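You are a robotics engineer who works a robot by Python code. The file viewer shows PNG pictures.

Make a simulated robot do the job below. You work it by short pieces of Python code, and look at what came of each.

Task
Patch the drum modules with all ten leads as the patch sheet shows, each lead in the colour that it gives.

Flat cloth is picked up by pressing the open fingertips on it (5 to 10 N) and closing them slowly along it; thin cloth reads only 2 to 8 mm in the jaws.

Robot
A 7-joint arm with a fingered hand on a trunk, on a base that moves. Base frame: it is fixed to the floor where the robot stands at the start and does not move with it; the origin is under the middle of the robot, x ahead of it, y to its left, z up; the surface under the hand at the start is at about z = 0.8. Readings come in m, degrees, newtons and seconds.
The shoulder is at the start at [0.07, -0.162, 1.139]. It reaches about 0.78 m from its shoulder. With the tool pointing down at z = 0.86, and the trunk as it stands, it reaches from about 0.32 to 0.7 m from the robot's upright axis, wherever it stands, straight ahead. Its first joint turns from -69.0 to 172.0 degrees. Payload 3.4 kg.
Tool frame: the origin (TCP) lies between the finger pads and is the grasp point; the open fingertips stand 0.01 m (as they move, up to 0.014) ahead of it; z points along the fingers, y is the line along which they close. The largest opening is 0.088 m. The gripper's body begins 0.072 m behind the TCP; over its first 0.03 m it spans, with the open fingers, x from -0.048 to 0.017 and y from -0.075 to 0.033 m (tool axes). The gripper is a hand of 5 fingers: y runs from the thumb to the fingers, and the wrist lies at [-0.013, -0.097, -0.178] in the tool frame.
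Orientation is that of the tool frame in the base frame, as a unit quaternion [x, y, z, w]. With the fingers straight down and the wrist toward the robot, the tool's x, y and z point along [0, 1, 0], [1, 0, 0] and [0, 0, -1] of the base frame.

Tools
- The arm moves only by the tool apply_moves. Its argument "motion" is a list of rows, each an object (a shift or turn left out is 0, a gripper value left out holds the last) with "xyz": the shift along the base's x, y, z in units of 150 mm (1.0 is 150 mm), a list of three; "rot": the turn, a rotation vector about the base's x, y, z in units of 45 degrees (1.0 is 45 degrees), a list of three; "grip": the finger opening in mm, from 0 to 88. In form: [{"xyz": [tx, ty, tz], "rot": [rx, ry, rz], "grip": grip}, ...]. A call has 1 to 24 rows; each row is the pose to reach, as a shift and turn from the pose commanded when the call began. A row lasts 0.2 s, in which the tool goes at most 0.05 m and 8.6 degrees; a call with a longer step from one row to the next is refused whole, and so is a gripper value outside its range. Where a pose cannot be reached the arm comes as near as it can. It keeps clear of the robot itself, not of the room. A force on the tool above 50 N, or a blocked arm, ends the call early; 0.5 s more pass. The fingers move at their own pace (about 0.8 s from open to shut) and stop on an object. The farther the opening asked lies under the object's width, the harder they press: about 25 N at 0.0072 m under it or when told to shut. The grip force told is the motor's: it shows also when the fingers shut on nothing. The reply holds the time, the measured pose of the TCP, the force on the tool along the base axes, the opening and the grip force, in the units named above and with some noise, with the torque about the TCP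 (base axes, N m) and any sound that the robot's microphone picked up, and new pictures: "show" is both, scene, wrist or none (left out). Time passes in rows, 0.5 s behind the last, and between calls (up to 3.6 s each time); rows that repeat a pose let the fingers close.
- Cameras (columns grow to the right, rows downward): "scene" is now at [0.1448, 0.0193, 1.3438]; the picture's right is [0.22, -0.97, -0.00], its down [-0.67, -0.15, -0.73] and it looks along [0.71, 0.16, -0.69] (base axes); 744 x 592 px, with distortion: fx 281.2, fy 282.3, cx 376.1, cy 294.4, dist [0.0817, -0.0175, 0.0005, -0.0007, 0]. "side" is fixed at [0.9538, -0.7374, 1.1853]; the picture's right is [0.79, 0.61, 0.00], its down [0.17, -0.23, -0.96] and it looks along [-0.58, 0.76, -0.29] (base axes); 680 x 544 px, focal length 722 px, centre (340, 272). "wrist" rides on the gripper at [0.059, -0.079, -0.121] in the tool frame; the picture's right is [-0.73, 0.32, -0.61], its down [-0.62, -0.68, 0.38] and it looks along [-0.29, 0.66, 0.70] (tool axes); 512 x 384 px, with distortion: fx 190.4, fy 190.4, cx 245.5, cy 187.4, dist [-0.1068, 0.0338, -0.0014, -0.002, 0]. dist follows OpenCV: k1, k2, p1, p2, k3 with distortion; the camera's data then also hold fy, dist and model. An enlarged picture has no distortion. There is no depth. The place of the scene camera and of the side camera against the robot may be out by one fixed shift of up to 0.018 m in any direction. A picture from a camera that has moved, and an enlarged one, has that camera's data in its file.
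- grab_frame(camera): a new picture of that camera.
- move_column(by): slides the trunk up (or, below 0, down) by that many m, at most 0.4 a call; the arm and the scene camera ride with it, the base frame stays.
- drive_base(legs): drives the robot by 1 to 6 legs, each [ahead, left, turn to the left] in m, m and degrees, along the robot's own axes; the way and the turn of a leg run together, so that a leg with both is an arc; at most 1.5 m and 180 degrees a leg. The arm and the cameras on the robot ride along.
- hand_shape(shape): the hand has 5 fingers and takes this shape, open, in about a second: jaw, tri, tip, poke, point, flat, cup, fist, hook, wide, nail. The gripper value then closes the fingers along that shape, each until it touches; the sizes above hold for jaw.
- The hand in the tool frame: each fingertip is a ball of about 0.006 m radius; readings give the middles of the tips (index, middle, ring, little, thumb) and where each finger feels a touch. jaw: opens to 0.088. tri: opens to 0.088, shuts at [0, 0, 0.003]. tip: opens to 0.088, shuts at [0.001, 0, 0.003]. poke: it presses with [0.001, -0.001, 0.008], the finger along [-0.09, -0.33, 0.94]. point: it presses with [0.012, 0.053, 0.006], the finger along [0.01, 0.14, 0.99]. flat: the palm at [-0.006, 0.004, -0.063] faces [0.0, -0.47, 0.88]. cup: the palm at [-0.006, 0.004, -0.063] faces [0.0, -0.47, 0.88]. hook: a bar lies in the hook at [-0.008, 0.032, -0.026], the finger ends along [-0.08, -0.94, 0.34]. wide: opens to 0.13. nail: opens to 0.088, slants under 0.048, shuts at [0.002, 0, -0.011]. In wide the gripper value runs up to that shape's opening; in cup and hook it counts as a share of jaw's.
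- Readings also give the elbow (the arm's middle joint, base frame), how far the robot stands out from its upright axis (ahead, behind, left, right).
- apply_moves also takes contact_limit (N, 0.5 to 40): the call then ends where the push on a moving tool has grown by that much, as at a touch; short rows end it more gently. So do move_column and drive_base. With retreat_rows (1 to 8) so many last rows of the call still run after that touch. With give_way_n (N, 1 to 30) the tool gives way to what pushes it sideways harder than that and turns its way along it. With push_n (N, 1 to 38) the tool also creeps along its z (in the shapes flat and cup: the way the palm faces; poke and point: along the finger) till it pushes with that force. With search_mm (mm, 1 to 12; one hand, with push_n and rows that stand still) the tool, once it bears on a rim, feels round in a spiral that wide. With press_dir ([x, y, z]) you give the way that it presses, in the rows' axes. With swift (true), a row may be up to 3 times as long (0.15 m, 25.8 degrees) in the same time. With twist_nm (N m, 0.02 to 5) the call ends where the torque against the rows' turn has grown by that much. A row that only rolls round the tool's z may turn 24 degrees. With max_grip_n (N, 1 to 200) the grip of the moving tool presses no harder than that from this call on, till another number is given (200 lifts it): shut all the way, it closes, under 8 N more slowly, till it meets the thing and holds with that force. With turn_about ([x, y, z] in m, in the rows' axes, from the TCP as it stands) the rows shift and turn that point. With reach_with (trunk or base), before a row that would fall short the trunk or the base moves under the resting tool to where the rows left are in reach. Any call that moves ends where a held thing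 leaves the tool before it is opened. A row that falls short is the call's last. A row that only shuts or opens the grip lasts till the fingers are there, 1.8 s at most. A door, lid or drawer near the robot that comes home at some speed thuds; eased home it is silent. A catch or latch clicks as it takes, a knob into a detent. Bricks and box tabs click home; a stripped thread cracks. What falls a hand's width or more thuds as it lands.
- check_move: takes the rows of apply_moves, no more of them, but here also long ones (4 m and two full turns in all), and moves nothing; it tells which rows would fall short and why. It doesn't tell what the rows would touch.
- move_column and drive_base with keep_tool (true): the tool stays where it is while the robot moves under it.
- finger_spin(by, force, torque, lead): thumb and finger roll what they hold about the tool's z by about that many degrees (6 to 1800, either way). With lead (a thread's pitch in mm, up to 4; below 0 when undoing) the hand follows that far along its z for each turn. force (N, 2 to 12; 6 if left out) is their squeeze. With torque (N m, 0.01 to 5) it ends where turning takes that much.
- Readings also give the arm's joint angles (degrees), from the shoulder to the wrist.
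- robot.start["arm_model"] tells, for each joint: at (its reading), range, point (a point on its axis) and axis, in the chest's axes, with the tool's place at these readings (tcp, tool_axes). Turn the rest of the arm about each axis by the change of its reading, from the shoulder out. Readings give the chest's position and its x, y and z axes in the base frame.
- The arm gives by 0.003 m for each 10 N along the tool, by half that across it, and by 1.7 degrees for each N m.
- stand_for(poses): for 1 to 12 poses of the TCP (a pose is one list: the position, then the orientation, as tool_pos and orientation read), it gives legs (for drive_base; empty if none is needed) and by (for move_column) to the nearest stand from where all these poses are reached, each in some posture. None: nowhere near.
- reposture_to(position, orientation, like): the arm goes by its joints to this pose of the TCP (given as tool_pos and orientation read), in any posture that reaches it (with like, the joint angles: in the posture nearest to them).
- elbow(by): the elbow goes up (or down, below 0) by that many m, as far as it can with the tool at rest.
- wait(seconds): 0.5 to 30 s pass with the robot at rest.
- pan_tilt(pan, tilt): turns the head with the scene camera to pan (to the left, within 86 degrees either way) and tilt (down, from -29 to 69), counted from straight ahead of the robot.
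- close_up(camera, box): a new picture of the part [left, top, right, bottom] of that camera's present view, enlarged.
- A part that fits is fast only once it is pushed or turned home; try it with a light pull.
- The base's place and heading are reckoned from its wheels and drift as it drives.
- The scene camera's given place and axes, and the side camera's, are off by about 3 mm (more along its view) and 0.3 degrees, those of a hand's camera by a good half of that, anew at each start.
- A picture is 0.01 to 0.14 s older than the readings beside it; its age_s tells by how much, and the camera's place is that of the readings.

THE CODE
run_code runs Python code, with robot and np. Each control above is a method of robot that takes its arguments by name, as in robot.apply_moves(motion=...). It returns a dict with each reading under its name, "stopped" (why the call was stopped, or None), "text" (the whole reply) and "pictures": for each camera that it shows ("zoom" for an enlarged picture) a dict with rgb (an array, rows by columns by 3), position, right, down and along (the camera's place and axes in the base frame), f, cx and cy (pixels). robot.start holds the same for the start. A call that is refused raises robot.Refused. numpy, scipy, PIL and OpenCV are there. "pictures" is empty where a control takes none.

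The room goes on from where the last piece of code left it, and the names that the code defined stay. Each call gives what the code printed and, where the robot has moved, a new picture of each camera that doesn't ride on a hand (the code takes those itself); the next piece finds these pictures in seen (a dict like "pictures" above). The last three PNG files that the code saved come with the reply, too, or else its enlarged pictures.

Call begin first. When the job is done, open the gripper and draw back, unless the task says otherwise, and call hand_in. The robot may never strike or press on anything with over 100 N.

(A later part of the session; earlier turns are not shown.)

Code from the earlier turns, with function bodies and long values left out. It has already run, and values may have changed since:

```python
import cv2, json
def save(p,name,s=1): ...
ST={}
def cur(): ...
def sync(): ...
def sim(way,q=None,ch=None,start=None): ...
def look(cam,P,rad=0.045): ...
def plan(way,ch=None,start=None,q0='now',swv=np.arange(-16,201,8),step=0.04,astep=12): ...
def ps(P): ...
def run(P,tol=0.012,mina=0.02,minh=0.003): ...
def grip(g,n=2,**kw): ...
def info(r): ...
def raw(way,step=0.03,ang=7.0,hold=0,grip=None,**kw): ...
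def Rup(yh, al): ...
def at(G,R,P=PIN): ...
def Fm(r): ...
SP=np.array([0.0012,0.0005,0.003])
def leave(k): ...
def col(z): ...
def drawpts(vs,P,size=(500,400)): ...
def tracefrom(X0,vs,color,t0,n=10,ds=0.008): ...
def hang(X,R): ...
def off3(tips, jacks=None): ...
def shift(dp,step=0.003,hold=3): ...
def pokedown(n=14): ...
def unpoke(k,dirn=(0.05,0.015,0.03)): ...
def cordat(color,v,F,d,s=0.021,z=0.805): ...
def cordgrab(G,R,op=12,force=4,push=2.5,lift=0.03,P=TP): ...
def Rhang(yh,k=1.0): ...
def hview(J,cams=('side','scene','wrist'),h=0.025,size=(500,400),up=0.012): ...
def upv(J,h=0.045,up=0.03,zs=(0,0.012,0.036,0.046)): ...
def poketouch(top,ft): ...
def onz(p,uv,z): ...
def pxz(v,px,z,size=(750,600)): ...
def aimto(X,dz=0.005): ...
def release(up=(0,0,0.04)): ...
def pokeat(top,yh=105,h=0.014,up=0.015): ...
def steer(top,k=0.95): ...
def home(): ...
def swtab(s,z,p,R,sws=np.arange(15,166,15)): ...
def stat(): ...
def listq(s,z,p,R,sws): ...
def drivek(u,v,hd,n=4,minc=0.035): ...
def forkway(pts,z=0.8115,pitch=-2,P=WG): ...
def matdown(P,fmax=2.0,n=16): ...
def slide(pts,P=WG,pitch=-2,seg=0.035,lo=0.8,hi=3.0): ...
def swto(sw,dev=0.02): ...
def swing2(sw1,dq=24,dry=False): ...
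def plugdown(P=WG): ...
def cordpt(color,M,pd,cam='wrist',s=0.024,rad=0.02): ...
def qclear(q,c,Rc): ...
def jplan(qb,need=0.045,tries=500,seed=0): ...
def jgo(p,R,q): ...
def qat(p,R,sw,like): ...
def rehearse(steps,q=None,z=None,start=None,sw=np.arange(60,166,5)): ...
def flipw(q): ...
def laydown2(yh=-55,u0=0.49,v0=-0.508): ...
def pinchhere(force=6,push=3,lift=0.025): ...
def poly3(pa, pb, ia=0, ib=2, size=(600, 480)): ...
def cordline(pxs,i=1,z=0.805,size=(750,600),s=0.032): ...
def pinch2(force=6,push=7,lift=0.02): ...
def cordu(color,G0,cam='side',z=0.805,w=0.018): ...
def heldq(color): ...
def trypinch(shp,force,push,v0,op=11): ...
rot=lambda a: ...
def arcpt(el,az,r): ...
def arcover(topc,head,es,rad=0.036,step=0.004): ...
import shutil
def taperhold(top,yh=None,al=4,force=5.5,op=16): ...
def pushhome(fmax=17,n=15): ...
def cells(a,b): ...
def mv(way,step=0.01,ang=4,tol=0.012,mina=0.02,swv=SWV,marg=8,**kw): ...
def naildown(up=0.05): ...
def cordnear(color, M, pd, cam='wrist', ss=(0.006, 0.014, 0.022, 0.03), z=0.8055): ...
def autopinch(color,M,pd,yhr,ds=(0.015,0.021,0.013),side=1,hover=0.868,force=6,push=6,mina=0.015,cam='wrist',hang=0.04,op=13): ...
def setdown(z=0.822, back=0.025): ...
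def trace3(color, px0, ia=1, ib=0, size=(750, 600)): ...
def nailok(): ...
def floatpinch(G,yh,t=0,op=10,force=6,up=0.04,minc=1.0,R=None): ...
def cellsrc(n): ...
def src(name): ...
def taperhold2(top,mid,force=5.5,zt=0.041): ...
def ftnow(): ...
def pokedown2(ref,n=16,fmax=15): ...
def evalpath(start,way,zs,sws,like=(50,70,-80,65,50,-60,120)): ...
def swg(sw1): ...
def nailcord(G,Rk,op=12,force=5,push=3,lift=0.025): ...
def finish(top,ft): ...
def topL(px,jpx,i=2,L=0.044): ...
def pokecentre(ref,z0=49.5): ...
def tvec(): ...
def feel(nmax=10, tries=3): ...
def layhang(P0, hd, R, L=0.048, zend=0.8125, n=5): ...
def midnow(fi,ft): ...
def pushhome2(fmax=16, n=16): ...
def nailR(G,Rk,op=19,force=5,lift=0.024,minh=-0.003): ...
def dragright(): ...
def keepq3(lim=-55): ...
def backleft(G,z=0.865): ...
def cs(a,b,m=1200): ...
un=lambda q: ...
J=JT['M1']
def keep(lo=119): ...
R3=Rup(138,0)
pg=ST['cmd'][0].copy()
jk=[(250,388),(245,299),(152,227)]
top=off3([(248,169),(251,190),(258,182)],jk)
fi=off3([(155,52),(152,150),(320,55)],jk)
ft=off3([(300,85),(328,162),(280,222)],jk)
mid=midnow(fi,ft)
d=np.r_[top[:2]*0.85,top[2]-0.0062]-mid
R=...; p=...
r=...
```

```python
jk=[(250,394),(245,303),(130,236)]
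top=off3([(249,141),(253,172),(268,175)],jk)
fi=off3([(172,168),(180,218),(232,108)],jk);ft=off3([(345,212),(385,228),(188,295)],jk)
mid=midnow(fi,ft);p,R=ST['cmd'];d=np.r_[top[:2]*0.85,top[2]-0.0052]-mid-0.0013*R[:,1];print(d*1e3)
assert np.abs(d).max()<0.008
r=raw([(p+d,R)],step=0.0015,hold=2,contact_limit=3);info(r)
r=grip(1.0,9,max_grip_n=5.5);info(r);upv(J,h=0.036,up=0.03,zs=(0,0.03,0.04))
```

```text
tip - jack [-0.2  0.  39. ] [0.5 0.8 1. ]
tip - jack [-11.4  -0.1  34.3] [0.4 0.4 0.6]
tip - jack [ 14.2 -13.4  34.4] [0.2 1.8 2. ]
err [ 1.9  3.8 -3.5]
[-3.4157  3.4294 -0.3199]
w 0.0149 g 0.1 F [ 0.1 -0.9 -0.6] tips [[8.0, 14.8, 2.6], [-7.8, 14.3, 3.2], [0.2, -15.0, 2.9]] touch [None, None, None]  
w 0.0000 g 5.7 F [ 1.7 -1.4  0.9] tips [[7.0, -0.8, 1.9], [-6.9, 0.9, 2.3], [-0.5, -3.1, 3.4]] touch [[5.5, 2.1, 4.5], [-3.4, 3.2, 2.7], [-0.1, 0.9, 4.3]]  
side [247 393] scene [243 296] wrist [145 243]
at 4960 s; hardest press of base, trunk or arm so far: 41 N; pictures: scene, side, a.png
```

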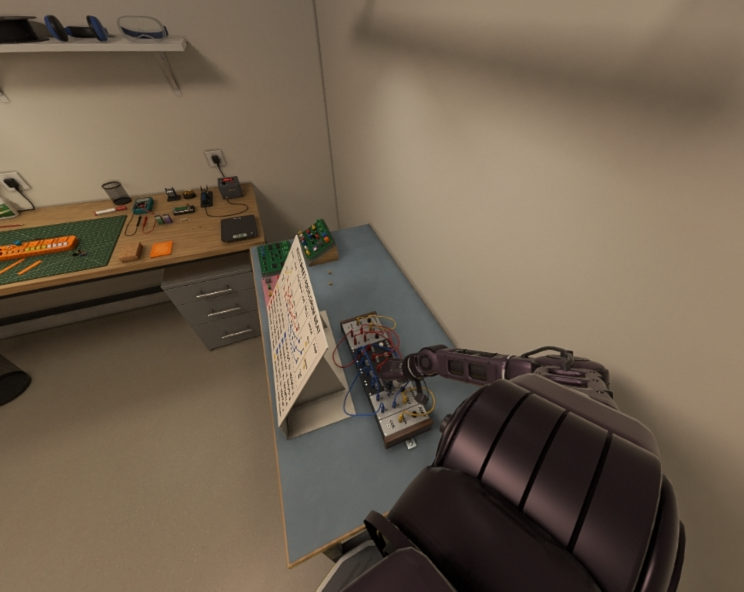

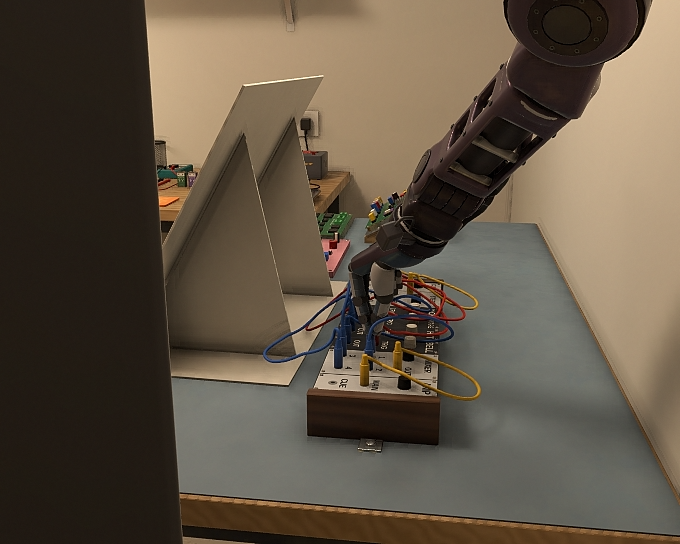

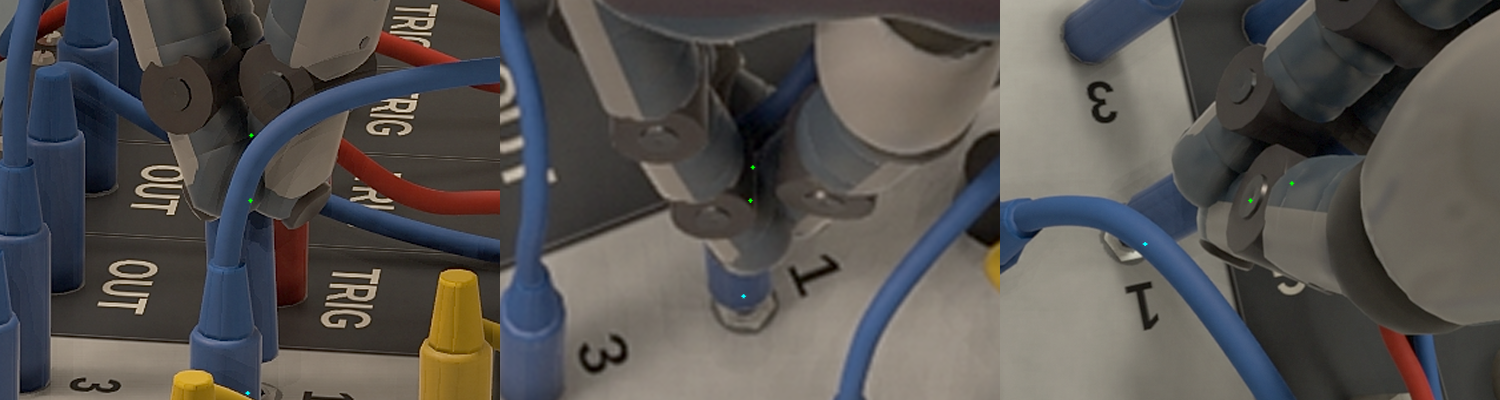

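```python
for w in (4,8,12,16):
    r=grip(w,3);info(r)
upv(J,h=0.036,up=0.03,zs=(0,0.03,0.04));shutil.copy('a.png','b.png')
r=grip(7,4);info(r)
r=grip(3.6,6,max_grip_n=5);info(r);upv(J,h=0.036,up=0.03,zs=(0,0.03,0.04))
```

```text
w 0.0044 g 0.1 F [ 0.6 -0.3  0.1] tips [[6.6, 9.2, 4.3], [-7.6, 8.2, 3.4], [0.1, -8.8, 2.4]] touch [None, None, None]  
w 0.0071 g 0.0 F [ 0.3  0.1 -0.2] tips [[6.6, 9.2, 4.3], [-6.6, 10.0, 3.5], [0.0, -11.1, 2.5]] touch [None, None, None]  
w 0.0105 g 0.2 F [ 0.6 -1.4  0.5] tips [[7.1, 11.2, 3.1], [-6.8, 11.7, 3.0], [-1.4, -13.3, 2.1]] touch [None, None, None]  
w 0.0148 g 0.0 F [-0.  -0.2 -0.5] tips [[6.6, 13.4, 3.8], [-6.7, 13.6, 3.2], [0.1, -15.0, 3.1]] touch [None, None, None]  
side [247 393] scene [243 296] wrist [145 243] 
w 0.0093 g 5.9 F [0.9 0.4 0.5] tips [[7.0, 7.8, 2.5], [-6.9, 6.1, 0.9], [-0.7, -7.7, 0.4]] touch [[2.6, 3.6, 2.8], None, [0.1, -0.9, 2.0]]  
w 0.0044 g 4.4 F [ 0.5 -1.3  1.7] tips [[6.7, 6.5, 3.0], [-7.2, 5.2, 2.0], [-0.4, -5.8, 2.6]] touch [[4.6, 3.1, 4.7], None, [0.6, -1.3, 2.9]]  
side [247 393] scene [243 296] wrist [145 243]
at 4968 s; hardest press of base, trunk or arm so far: 41 N; pictures: scene, side, b.png, a.png
```

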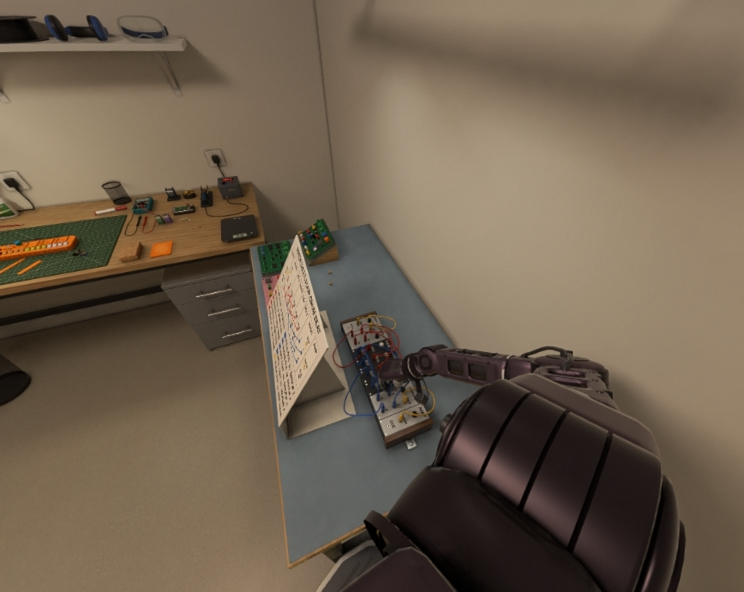

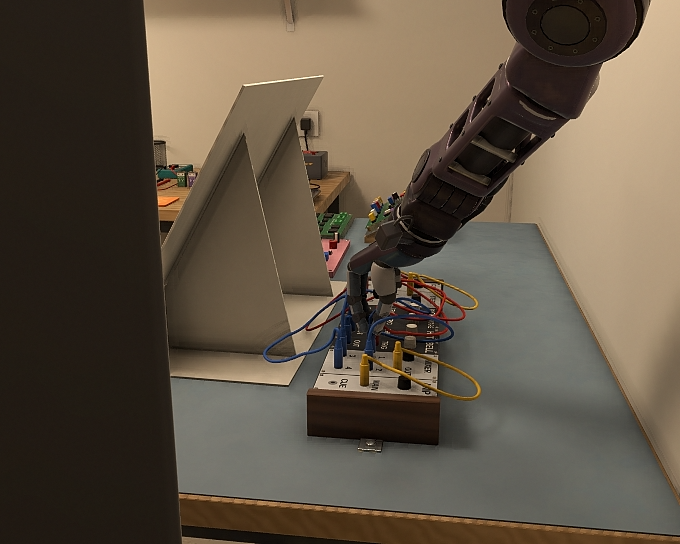

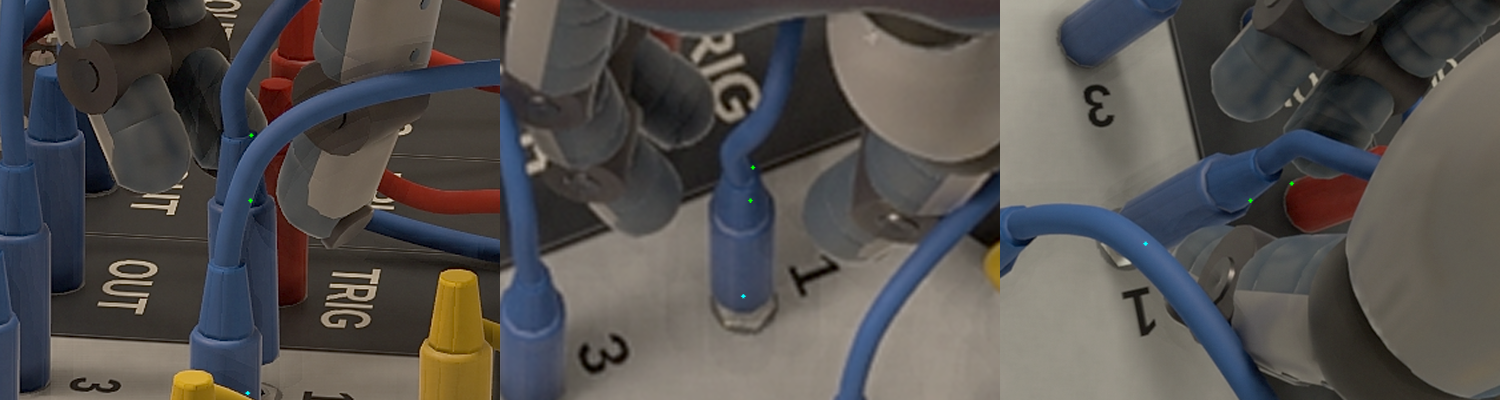

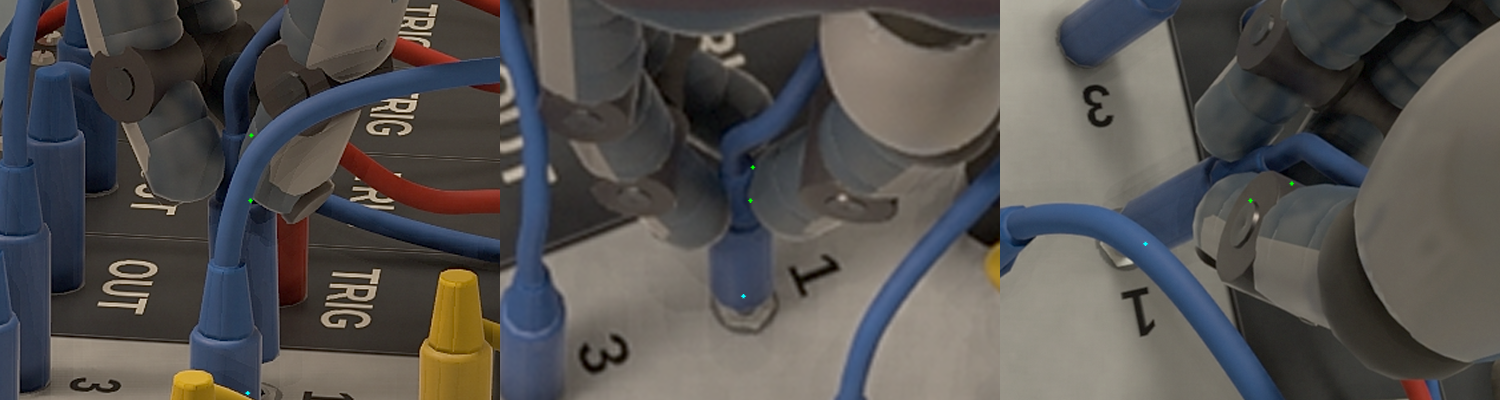

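```python
r=shift([0.0016,-0.0006,0.0],step=0.0008,hold=2);info(r)
s=pushhome2();print(s);upv(J,h=0.035,up=0.022,zs=(0,0.024,0.034))
```

```text
w 0.0031 g 0.1 F [ 0.4 -0.8 -0.4] tips [[6.7, 6.5, 4.6], [-7.1, 7.1, 3.0], [-0.3, -7.3, 1.6]] touch [None, None, None]  
h 33.6 F [0.3 0.2 0.6]  | h 32.8 F [0.2 0.4 3.5]  | h 32.0 F [-0.  -0.4  4.3]  | h 30.1 F [-0.3  0.   3.8]  | h 27.4 F [ 0.2 -0.4  2.2]  | h 26.2 F [ 0.2 -0.3  1.7]  | h 24.2 F [-0.1 -0.2  2.3]  | h 21.0 F [-0.7 -0.9  2.2]  | 
w 0.0026 g 0.3 F [-0.5 -1.4  2. ] tips [[8.1, 7.1, 2.5], [-7.3, 6.7, 2.0], [0.0, -9.3, 3.5]] touch [[4.7, 3.8, 3.3], [-3.2, 3.8, 3.4], [0.2, -3.9, 2.9]]  
False
side [248 345] scene [245 272] wrist [167 234]
at 4977 s; hardest press of base, trunk or arm so far: 41 N; pictures: scene, side, a.png
```

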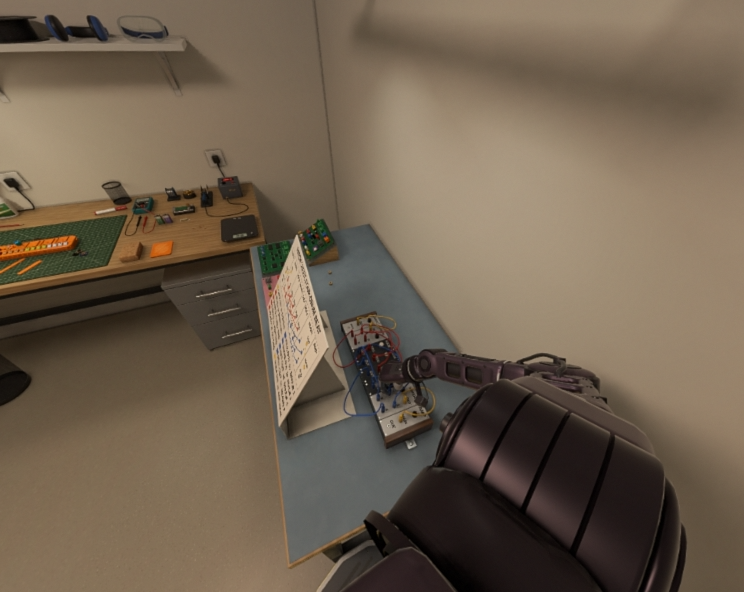

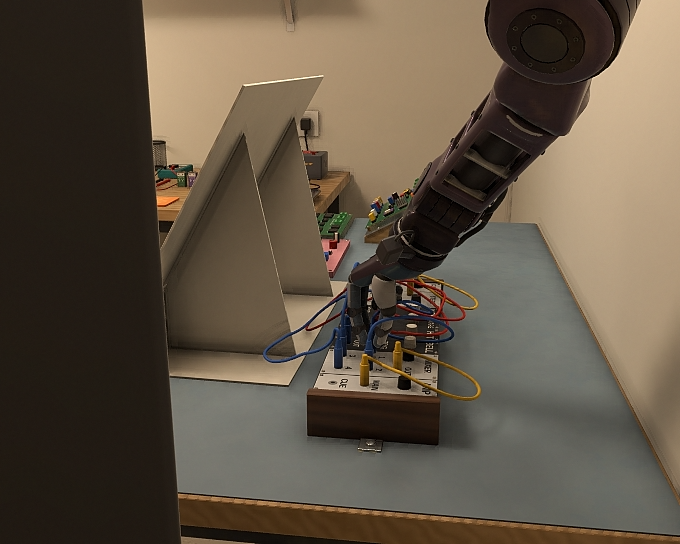

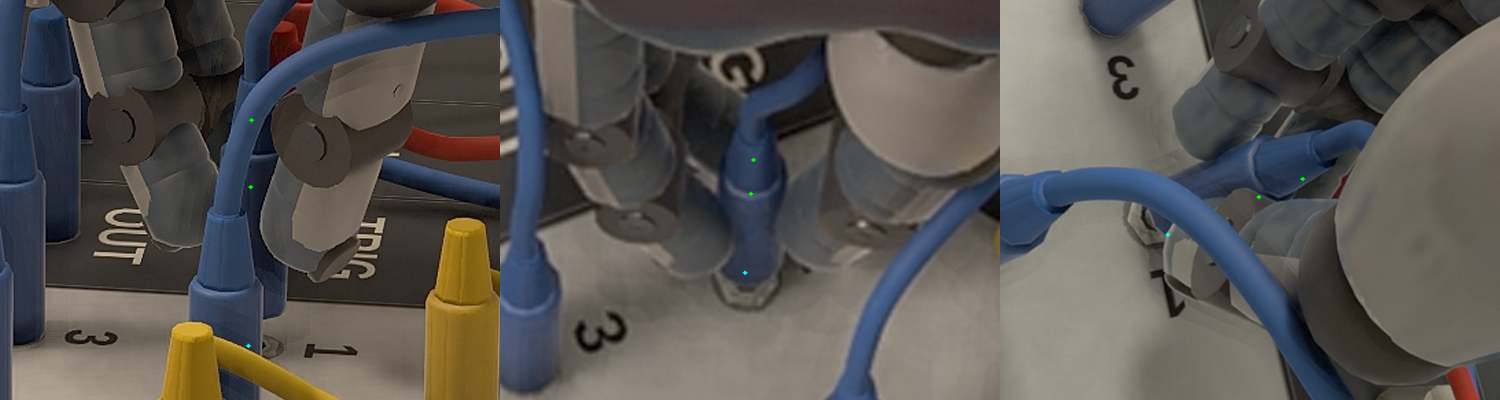

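```python
r=grip(13,4);info(r)
r=shift([-0.0003,-0.0003,0.0078],step=0.0015,hold=2);info(r)
r=grip(4.5,8,max_grip_n=9);info(r);upv(J,h=0.035,up=0.022,zs=(0,0.024,0.034));shutil.copy('a.png','b.png')
def pushhome3(fmax=16,n=12,hmin=0.018):
    snap=False
    for i in range(n):
        f=Fm(ST['r']);e=np.clip(np.sign(f[:2])*np.maximum(abs(f[:2])-1.0,0)*0.0004,-0.0008,0.0008)
        p,R=ST['cmd'];r=raw([(p+[e[0],e[1],-0.0016 if f[2]<11 else -0.0008],R)],step=0.0011,hold=2);f=Fm(r);pm,Rm=cur();h=(pm+Rm@SP-J)[2];t=r.get('touch') or [None]*5
        print('h %.1f F'%(h*1e3),f.round(1),r.get('heard') or '',end=' | ')
        if r.get('heard'): snap=True
        if snap and f[2]>9.5 or f[2]>fmax or h<hmin: break
        if np.hypot(f[0],f[1])>4.5 or (i>1 and t[4] is None): print('SLIP?');break
    print();info(r);return snap
t=r.get('touch') or [None]*5;s=False
if t[4] is not None and t[0] is not None and t[1] is not None: s=pushhome3();print(s)
upv(J,h=0.035,up=0.022,zs=(0,0.024,0.034))
```

```text
w 0.0113 g 0.0 F [ 0.3 -0.3  0.7] tips [[8.5, 13.5, 3.5], [-7.2, 12.3, 3.1], [0.0, -13.2, 3.0]] touch [None, None, None]  
w 0.0113 g 0.0 F [-0.   0.1  0.1] tips [[8.5, 13.5, 3.5], [-7.2, 12.3, 3.1], [0.0, -13.2, 3.0]] touch [None, None, None]  
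w 0.0078 g 6.1 F [ 0.5 -0.7 -0.2] tips [[6.8, 9.9, 3.0], [-7.2, 7.9, 3.0], [-0.3, -7.7, 2.7]] touch [[4.5, 6.0, 3.6], [-3.3, 4.7, 1.9], [0.1, -2.4, 2.0]]  
side [248 345] scene [245 272] wrist [168 234] 
h 27.5 F [ 1.3 -0.7  2.4]  | h 27.3 F [ 1.3 -0.8  5.4]  | h 27.2 F [ 0.6 -0.7  6.4]  | h 24.5 F [ 1.  -1.   6.2]  | h 23.4 F [ 1.9 -0.9  6.7]  | h 23.1 F [ 1.2 -0.8  6.5]  | h 21.9 F [ 1.7 -1.3  6.3]  | h 20.0 F [ 1.1 -0.9  6. ]  | h 18.3 F [ 1.1 -0.9  5.9]  | h 14.3 F [ 1.7 -1.3  6. ]  | 
w 0.0066 g 7.1 F [ 2.4 -1.8  5.8] tips [[6.8, 10.5, 2.8], [-7.0, 4.5, 1.2], [-1.8, -5.0, 0.6]] touch [[4.5, 7.6, 2.8], [-3.0, 3.9, -0.2], [0.3, -1.0, 0.6]]  
False
side [248 345] scene [245 272] wrist [164 236]
at 4992 s; hardest press of base, trunk or arm so far: 41 N; pictures: scene, side, b.png, a.png
```

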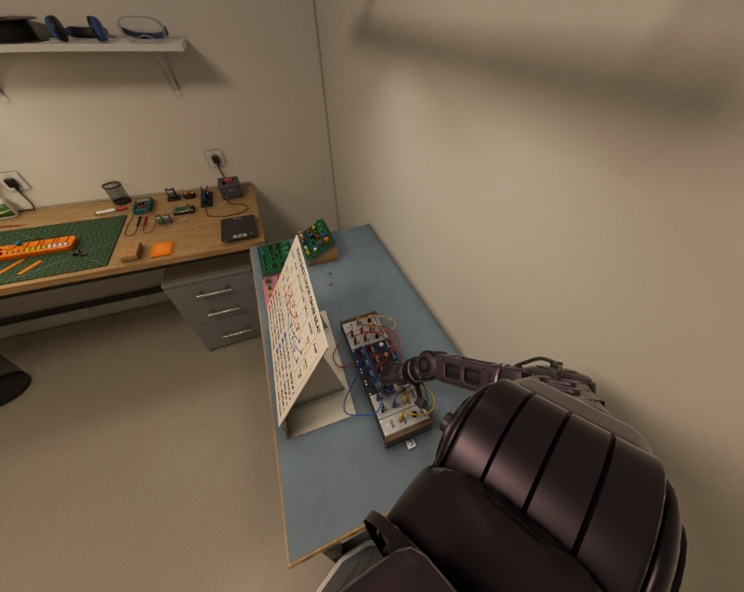

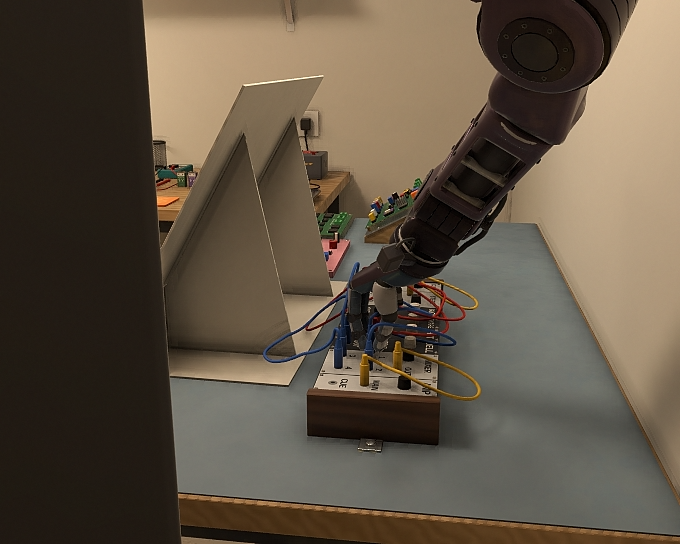

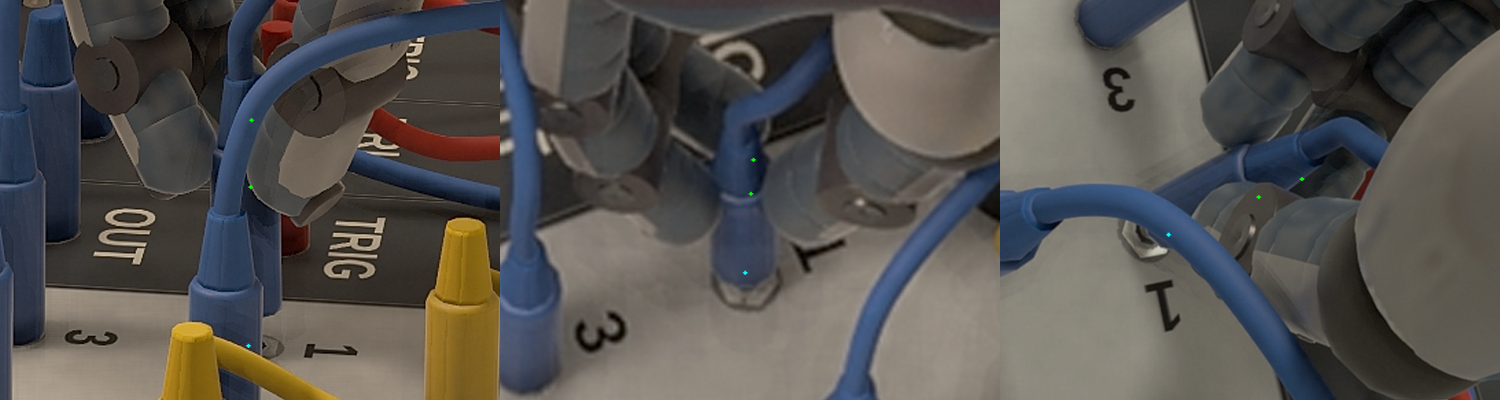

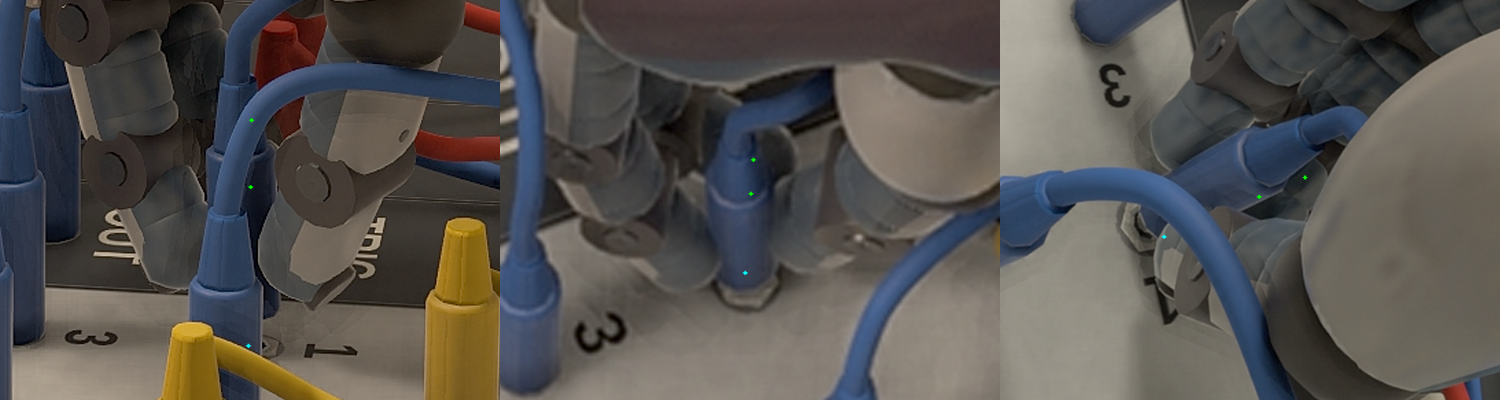

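```python
r=grip(14,4);info(r);sync()
p,R=ST['cmd'];h=(p+R@SP-J)[2];r=raw([(p+[0,0,0.0365-h],R3)],step=0.002,hold=2,contact_limit=3);info(r)
print((cur()[0]+R3@SP-J)*1e3,(pg+R3@SP-J)*1e3)
upv(J,h=0.036,up=0.03,zs=(0,0.03,0.04))
```

```text
w 0.0157 g 0.0 F [-0.4 -0.   0.1] tips [[7.0, 13.4, 2.5], [-7.6, 13.6, 3.0], [0.1, -14.4, 2.1]] touch [None, None, None]  
w 0.0158 g 0.1 F [0.2 0.2 0.3] tips [[7.0, 13.4, 2.5], [-7.6, 13.6, 3.0], [0.1, -14.4, 2.1]] touch [None, None, None]  
[-0.7152 -3.5755 35.541 ] [-4.3993 -2.0948 35.2745]
side [247 393] scene [243 296] wrist [145 245]
at 4997 s; hardest press of base, trunk or arm so far: 41 N; pictures: scene, side, a.png
```

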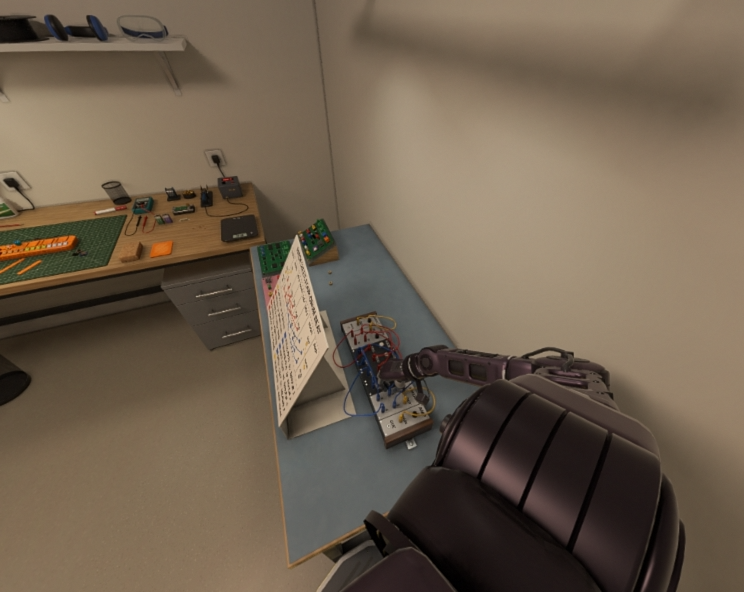

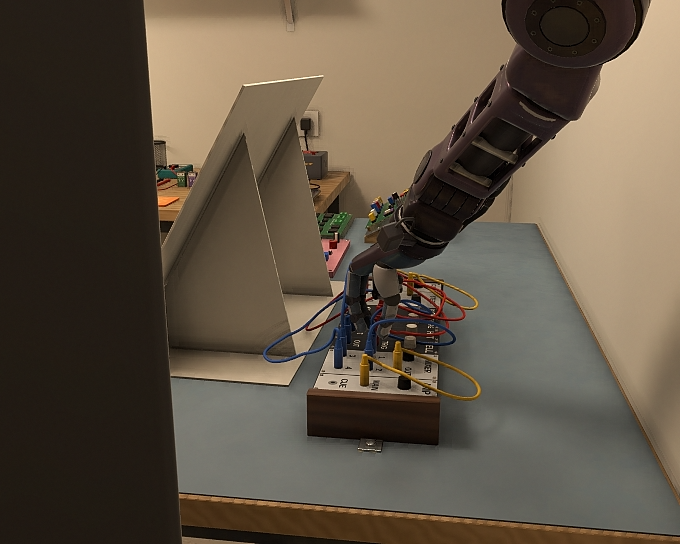

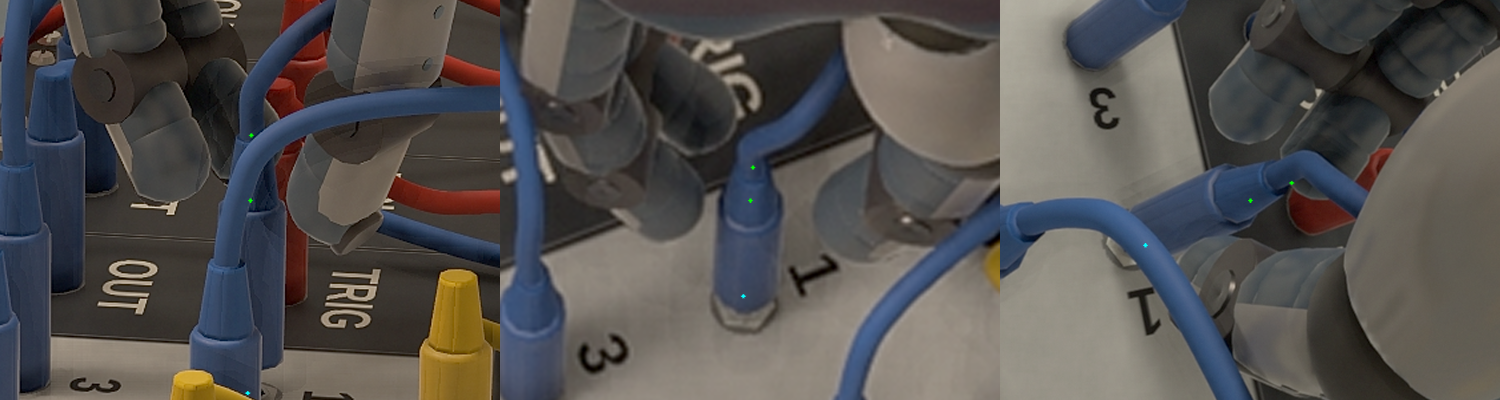

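```python
jk=[(250,394),(245,303),(133,237)]
top=off3([(251,141),(252,172),(268,178)],jk)
fi=off3([(168,168),(168,208),(248,108)],jk);ft=off3([(325,205),(355,222),(205,275)],jk);fm=off3([(232,135),(203,118),(322,158)],jk)
p,R=ST['cmd'];print([((f-top)@R*1e3).round(1) for f in (fi,fm,ft)])
cx=((0.25*(fi+fm)+0.5*ft)-top)@R;print('finger centre in plug frame',(cx*1e3).round(1))
d=-cx[0]*R[:,0]+(-0.0024-cx[1])*R[:,1];d[2]=top[2]-0.0055-(fi[2]+fm[2]+ft[2])/3;print(d*1e3);assert np.abs(d).max()<0.004
r=raw([(p+d,R)],step=0.001,hold=2)
r=grip(3.0,9,max_grip_n=6);info(r);upv(J,h=0.036,up=0.03,zs=(0,0.03,0.04))
```

```text
tip - jack [-0.2  0.1 38.9] [0.4 0.8 1. ]
tip - jack [-12.    2.9  33.2] [0.6 0.  0.6]
tip - jack [ 11.2 -10.3  34. ] [0.1 1.1 1.2]
tip - jack [-3.  12.6 35.4] [1.4 0.6 0.8]
[array([ 5.9, 10.7,  5.7]), array([-7.3, 10.5,  3.5]), array([  0.1, -15.4,   4.9])]
finger centre in plug frame [-0.3 -2.4  4.7]
[-0.2139 -0.2168 -0.8388]
w 0.0029 g 0.8 F [0.4 0.1 1.6] tips [[7.4, 6.1, 3.3], [-8.6, 2.8, 2.8], [-1.2, -6.7, 1.9]] touch [[3.7, 4.3, 4.3], [-4.1, 2.4, 6.9], [1.8, -1.3, 3.1]]  
side [247 393] scene [243 296] wrist [145 245]
at 5001 s; hardest press of base, trunk or arm so far: 41 N; pictures: scene, side, a.png
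```

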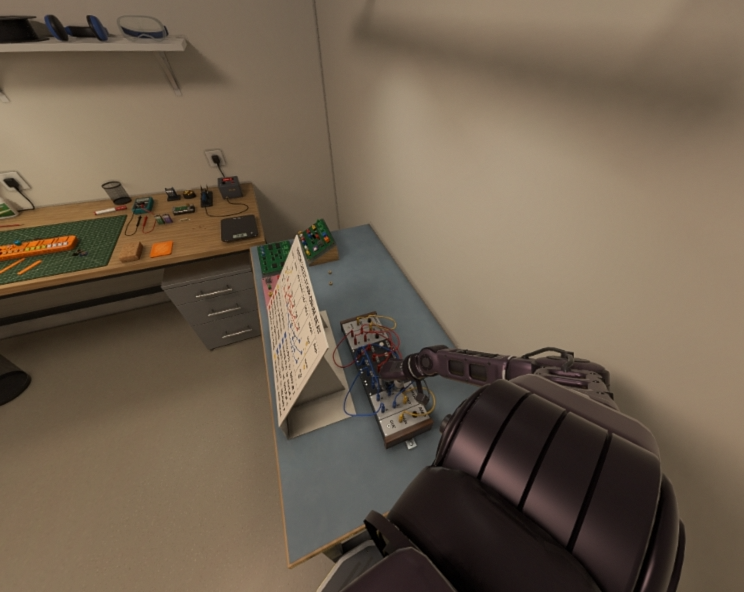

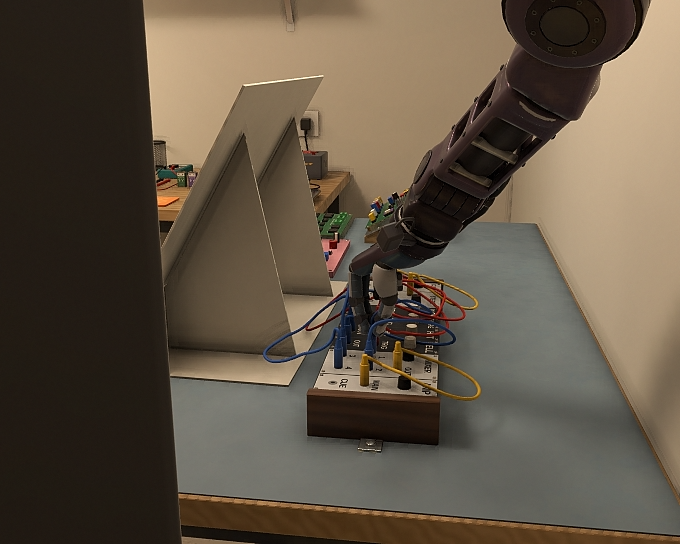

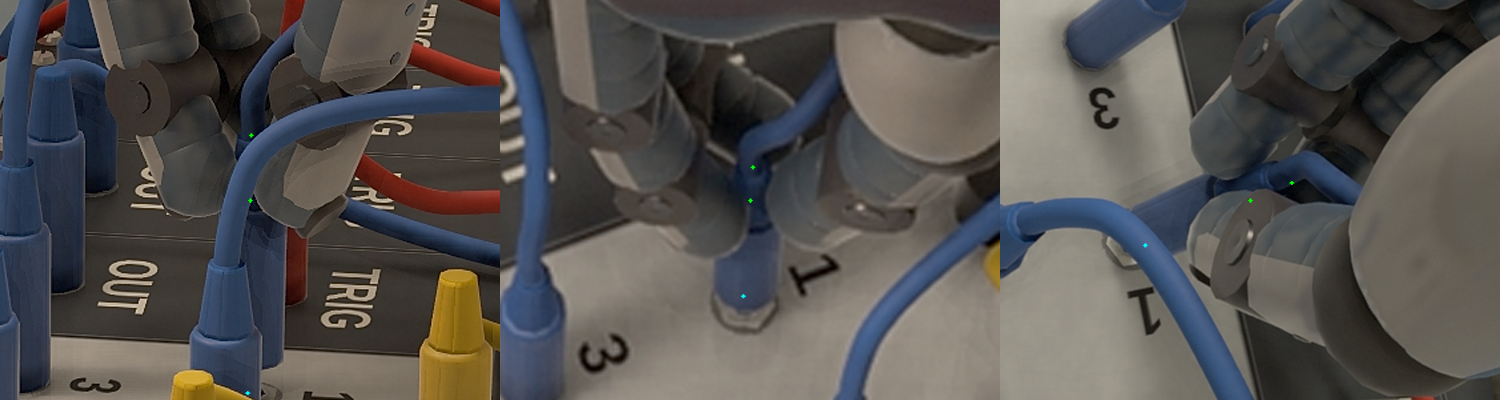

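```python
r=grip(0,9,max_grip_n=4.0);info(r);t=r.get('touch') or [None]*5;tp=(np.array(r['fingertips'])*1e3);s=False
if t[4] is not None and tp[4][1]<-5 and tp[0][1]+tp[1][1]>3.5:
    s=pushhome3(n=10,hmin=0.024);print(s)
upv(J,h=0.035,up=0.022,zs=(0,0.024,0.034))
```

```text
w 0.0010 g 3.3 F [-0.7 -0.3  1. ] tips [[6.7, 6.0, 3.8], [-8.1, 3.4, 2.6], [-0.1, -5.2, 1.8]] touch [[4.1, 4.4, 3.5], [-4.4, 2.4, 6.3], [0.6, -1.5, 2.1]]  
h 33.4 F [0.1 0.2 4.3]  | h 31.9 F [-0.4 -0.2  6.6]  | h 32.9 F [-0.5 -1.   8. ]  | h 30.8 F [-0.9 -0.3  9.5]  | h 30.5 F [-1.  -1.   8.3]  | h 27.1 F [-0.7 -0.7  7.7] snap | h 26.8 F [-0.5 -0.7 10.5]  | 
w 0.0006 g 4.3 F [-0.6 -0.2 11.2] tips [[7.7, 5.3, 3.2], [-7.8, 1.4, 2.3], [0.6, -6.9, 2.7]] touch [[3.5, 4.1, 5.2], [-3.9, 2.3, 6.0], [1.1, -1.7, 2.6]]  
True
side [248 345] scene [245 273] wrist [168 234]
at 5009 s; hardest press of base, trunk or arm so far: 41 N; pictures: scene, side, a.png
```

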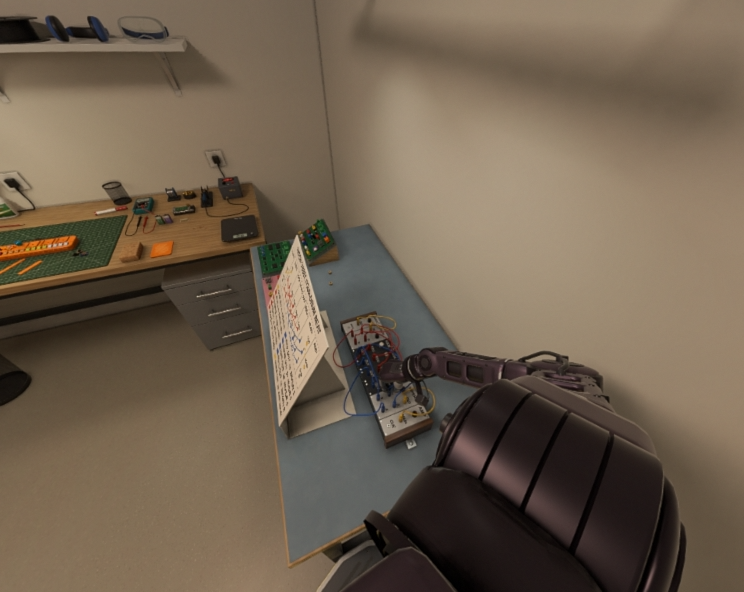

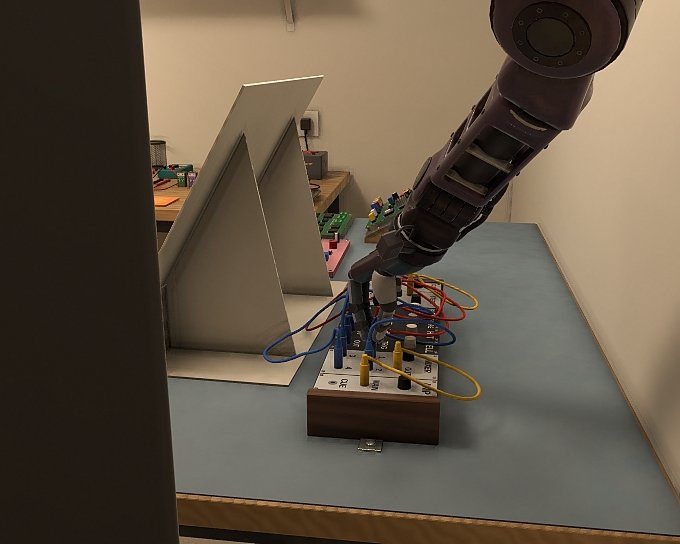

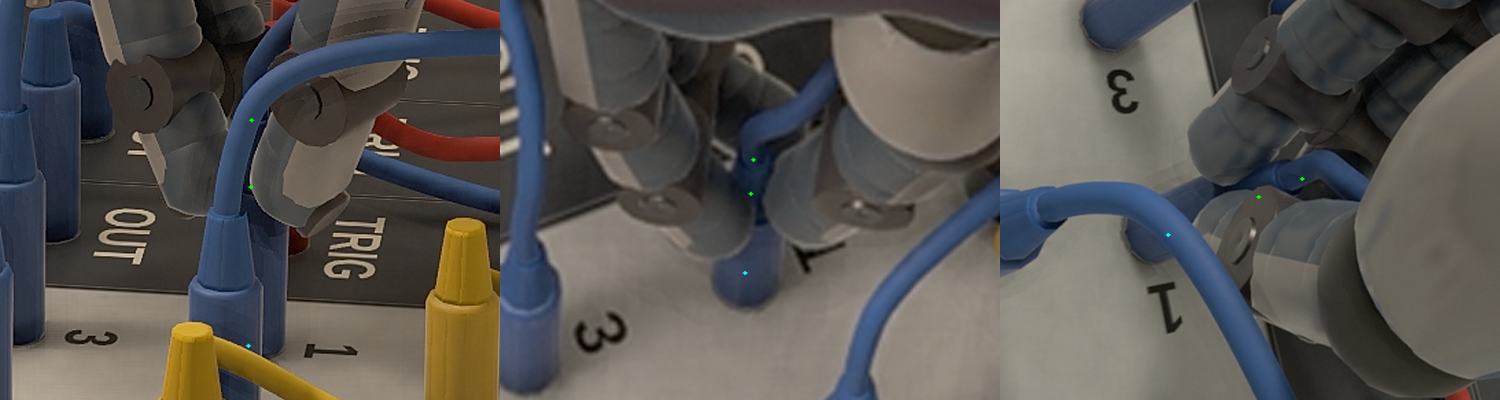

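```python
sync();shift([0,0,0.004],hold=0);leave('M1')
p,R=ST['cmd'];r=raw([(p+[0,0.002,0.055],R)],step=0.005,hold=1,contact_limit=3);info(r);stat()
hview(J,h=0.07,up=0.03)
```

```text
w 0.0156 g 0.1 F [ 0.1 -0.1 -0.7] tips [[7.0, 12.8, 2.9], [-7.6, 13.2, 2.3], [0.7, -14.3, 1.4]] touch [None, None, None]  
w 0.0156 g 0.0 F [ 0.5 -0.1  0.5] tips [[7.0, 12.8, 2.9], [-7.6, 13.2, 2.3], [0.7, -14.3, 1.4]] touch [None, None, None]  
w 0.0156 g 0.1 F [-0.4  0.5 -0.2] tips [[7.0, 12.8, 2.9], [-7.6, 13.2, 2.3], [0.7, -14.3, 1.4]] touch [None, None, None]  
z 1.421 sw 102 clear [0.052 0.144] [-25, 66, -11, 98, 74, -23, -22] [ 0.399 -0.337  0.963]
side [249 299] scene [246 249] wrist [209 217]
at 5017 s; hardest press of base, trunk or arm so far: 41 N; pictures: scene, side, a.png
```

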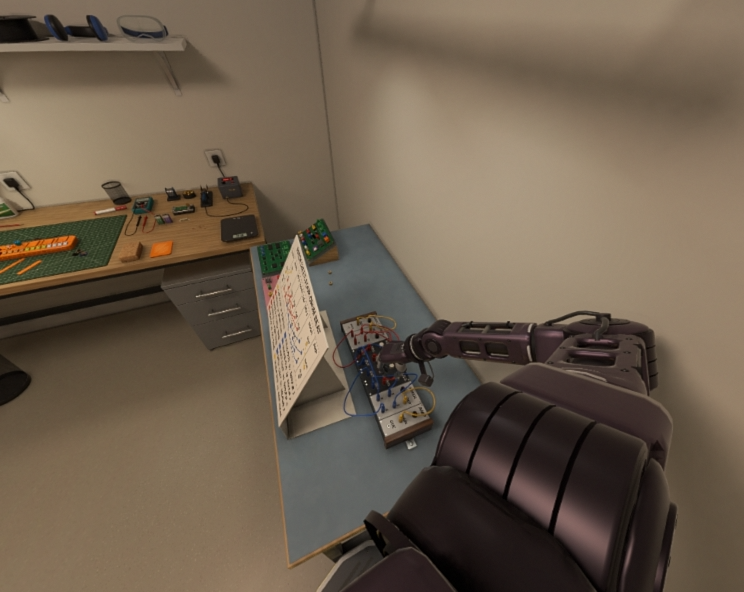

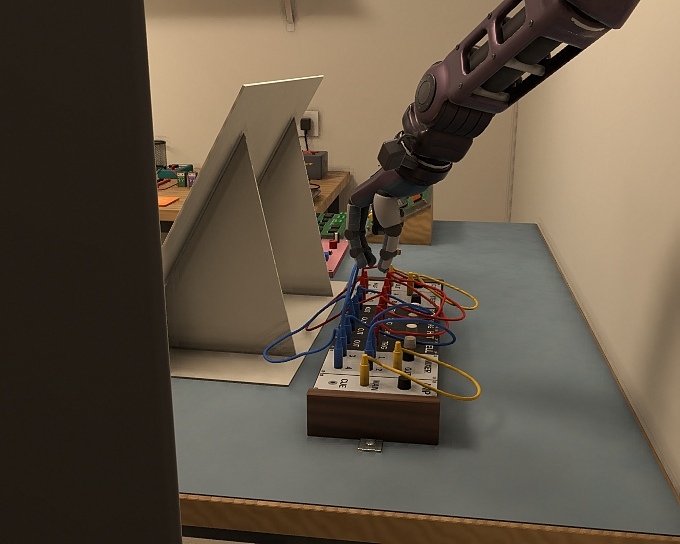

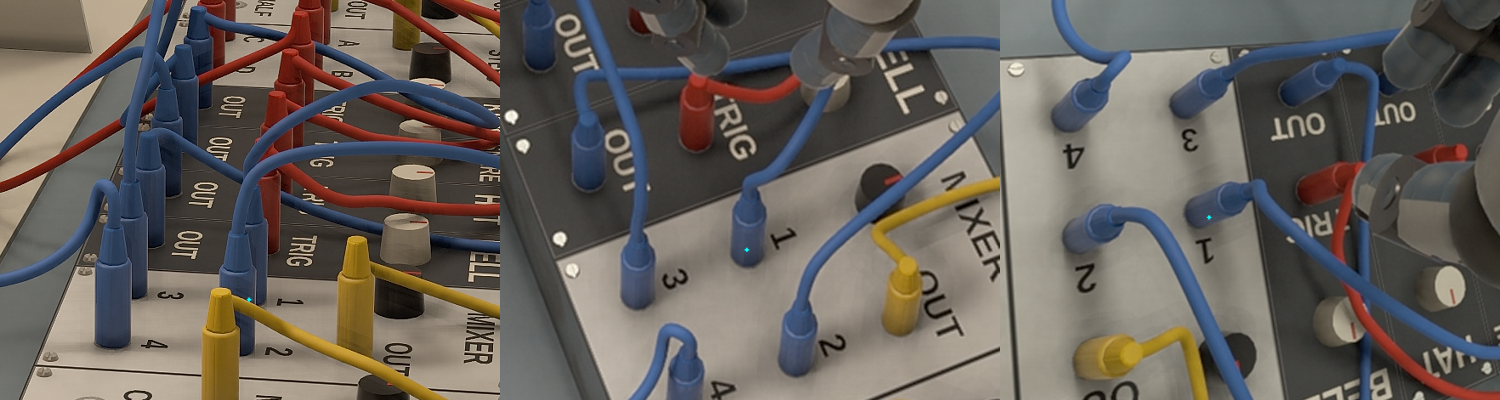

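```python
W=[at([0.41,-0.28,1.0],Rup(115,0),SP),at([0.47,-0.2,1.03],Rup(90,0),SP),at([0.52,-0.15,1.03],Rup(75,0),SP)]
P=plan(W,swv=np.arange(95,135,5));print(ps(P),sim(W))
assert P['ok'] and P['arm']>0.04
run(P,tol=0.02);stat()
ims=[]
for v_ in (-0.095,-0.195,-0.295,-0.385):
    v=look('scene',np.array([0.405,v_,0.86]),0.07);ims.append(cv2.resize((255*(v['rgb']/255.)**0.7).astype('u1'),(750,600)))
save(np.vstack([np.hstack(ims[:2]),np.hstack(ims[2:])]),'a.png')
v=look('side',np.array([0.41,-0.26,0.86]),0.12);save(cv2.resize((255*(v['rgb']/255.)**0.7).astype('u1'),(1100,880)),'b.png')
```

```text
{'ok': True, 'cost': 3.2, 'arm': 0.054, 'hand': 0.125, 'self': 0.178, 'marg': 41, 'jump': 24, 'q0': array([-24.,  64.,  -6.,  99.,  59., -28.,  -0.]), 'q1': array([ 24.,  70., -43.,  69.,  47., -40.,  52.])} {'q': array([ 10.,  52.,  -0.,  69.,  34., -54.,  29.]), 'arm': 0.053, 'hand': 0.126, 'marg': 27, 'err': 0.0, 'jump': 11, 'sw': 59}
t=5020 tcp [ 0.5209 -0.151   1.0326] F [0.7 0.4 0.2] w 0.0156 g 0.0 elb [ 0.553 -0.487  1.317] q [22, 69, -40, 70, 46, -40, 52] 
z 1.421 sw 94 clear [0.09  0.133] [22, 69, -40, 70, 46, -40, 52] [ 0.521 -0.151  1.033]
at 5020 s; hardest press of base, trunk or arm so far: 41 N; pictures: scene, side, a.png, b.png
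```

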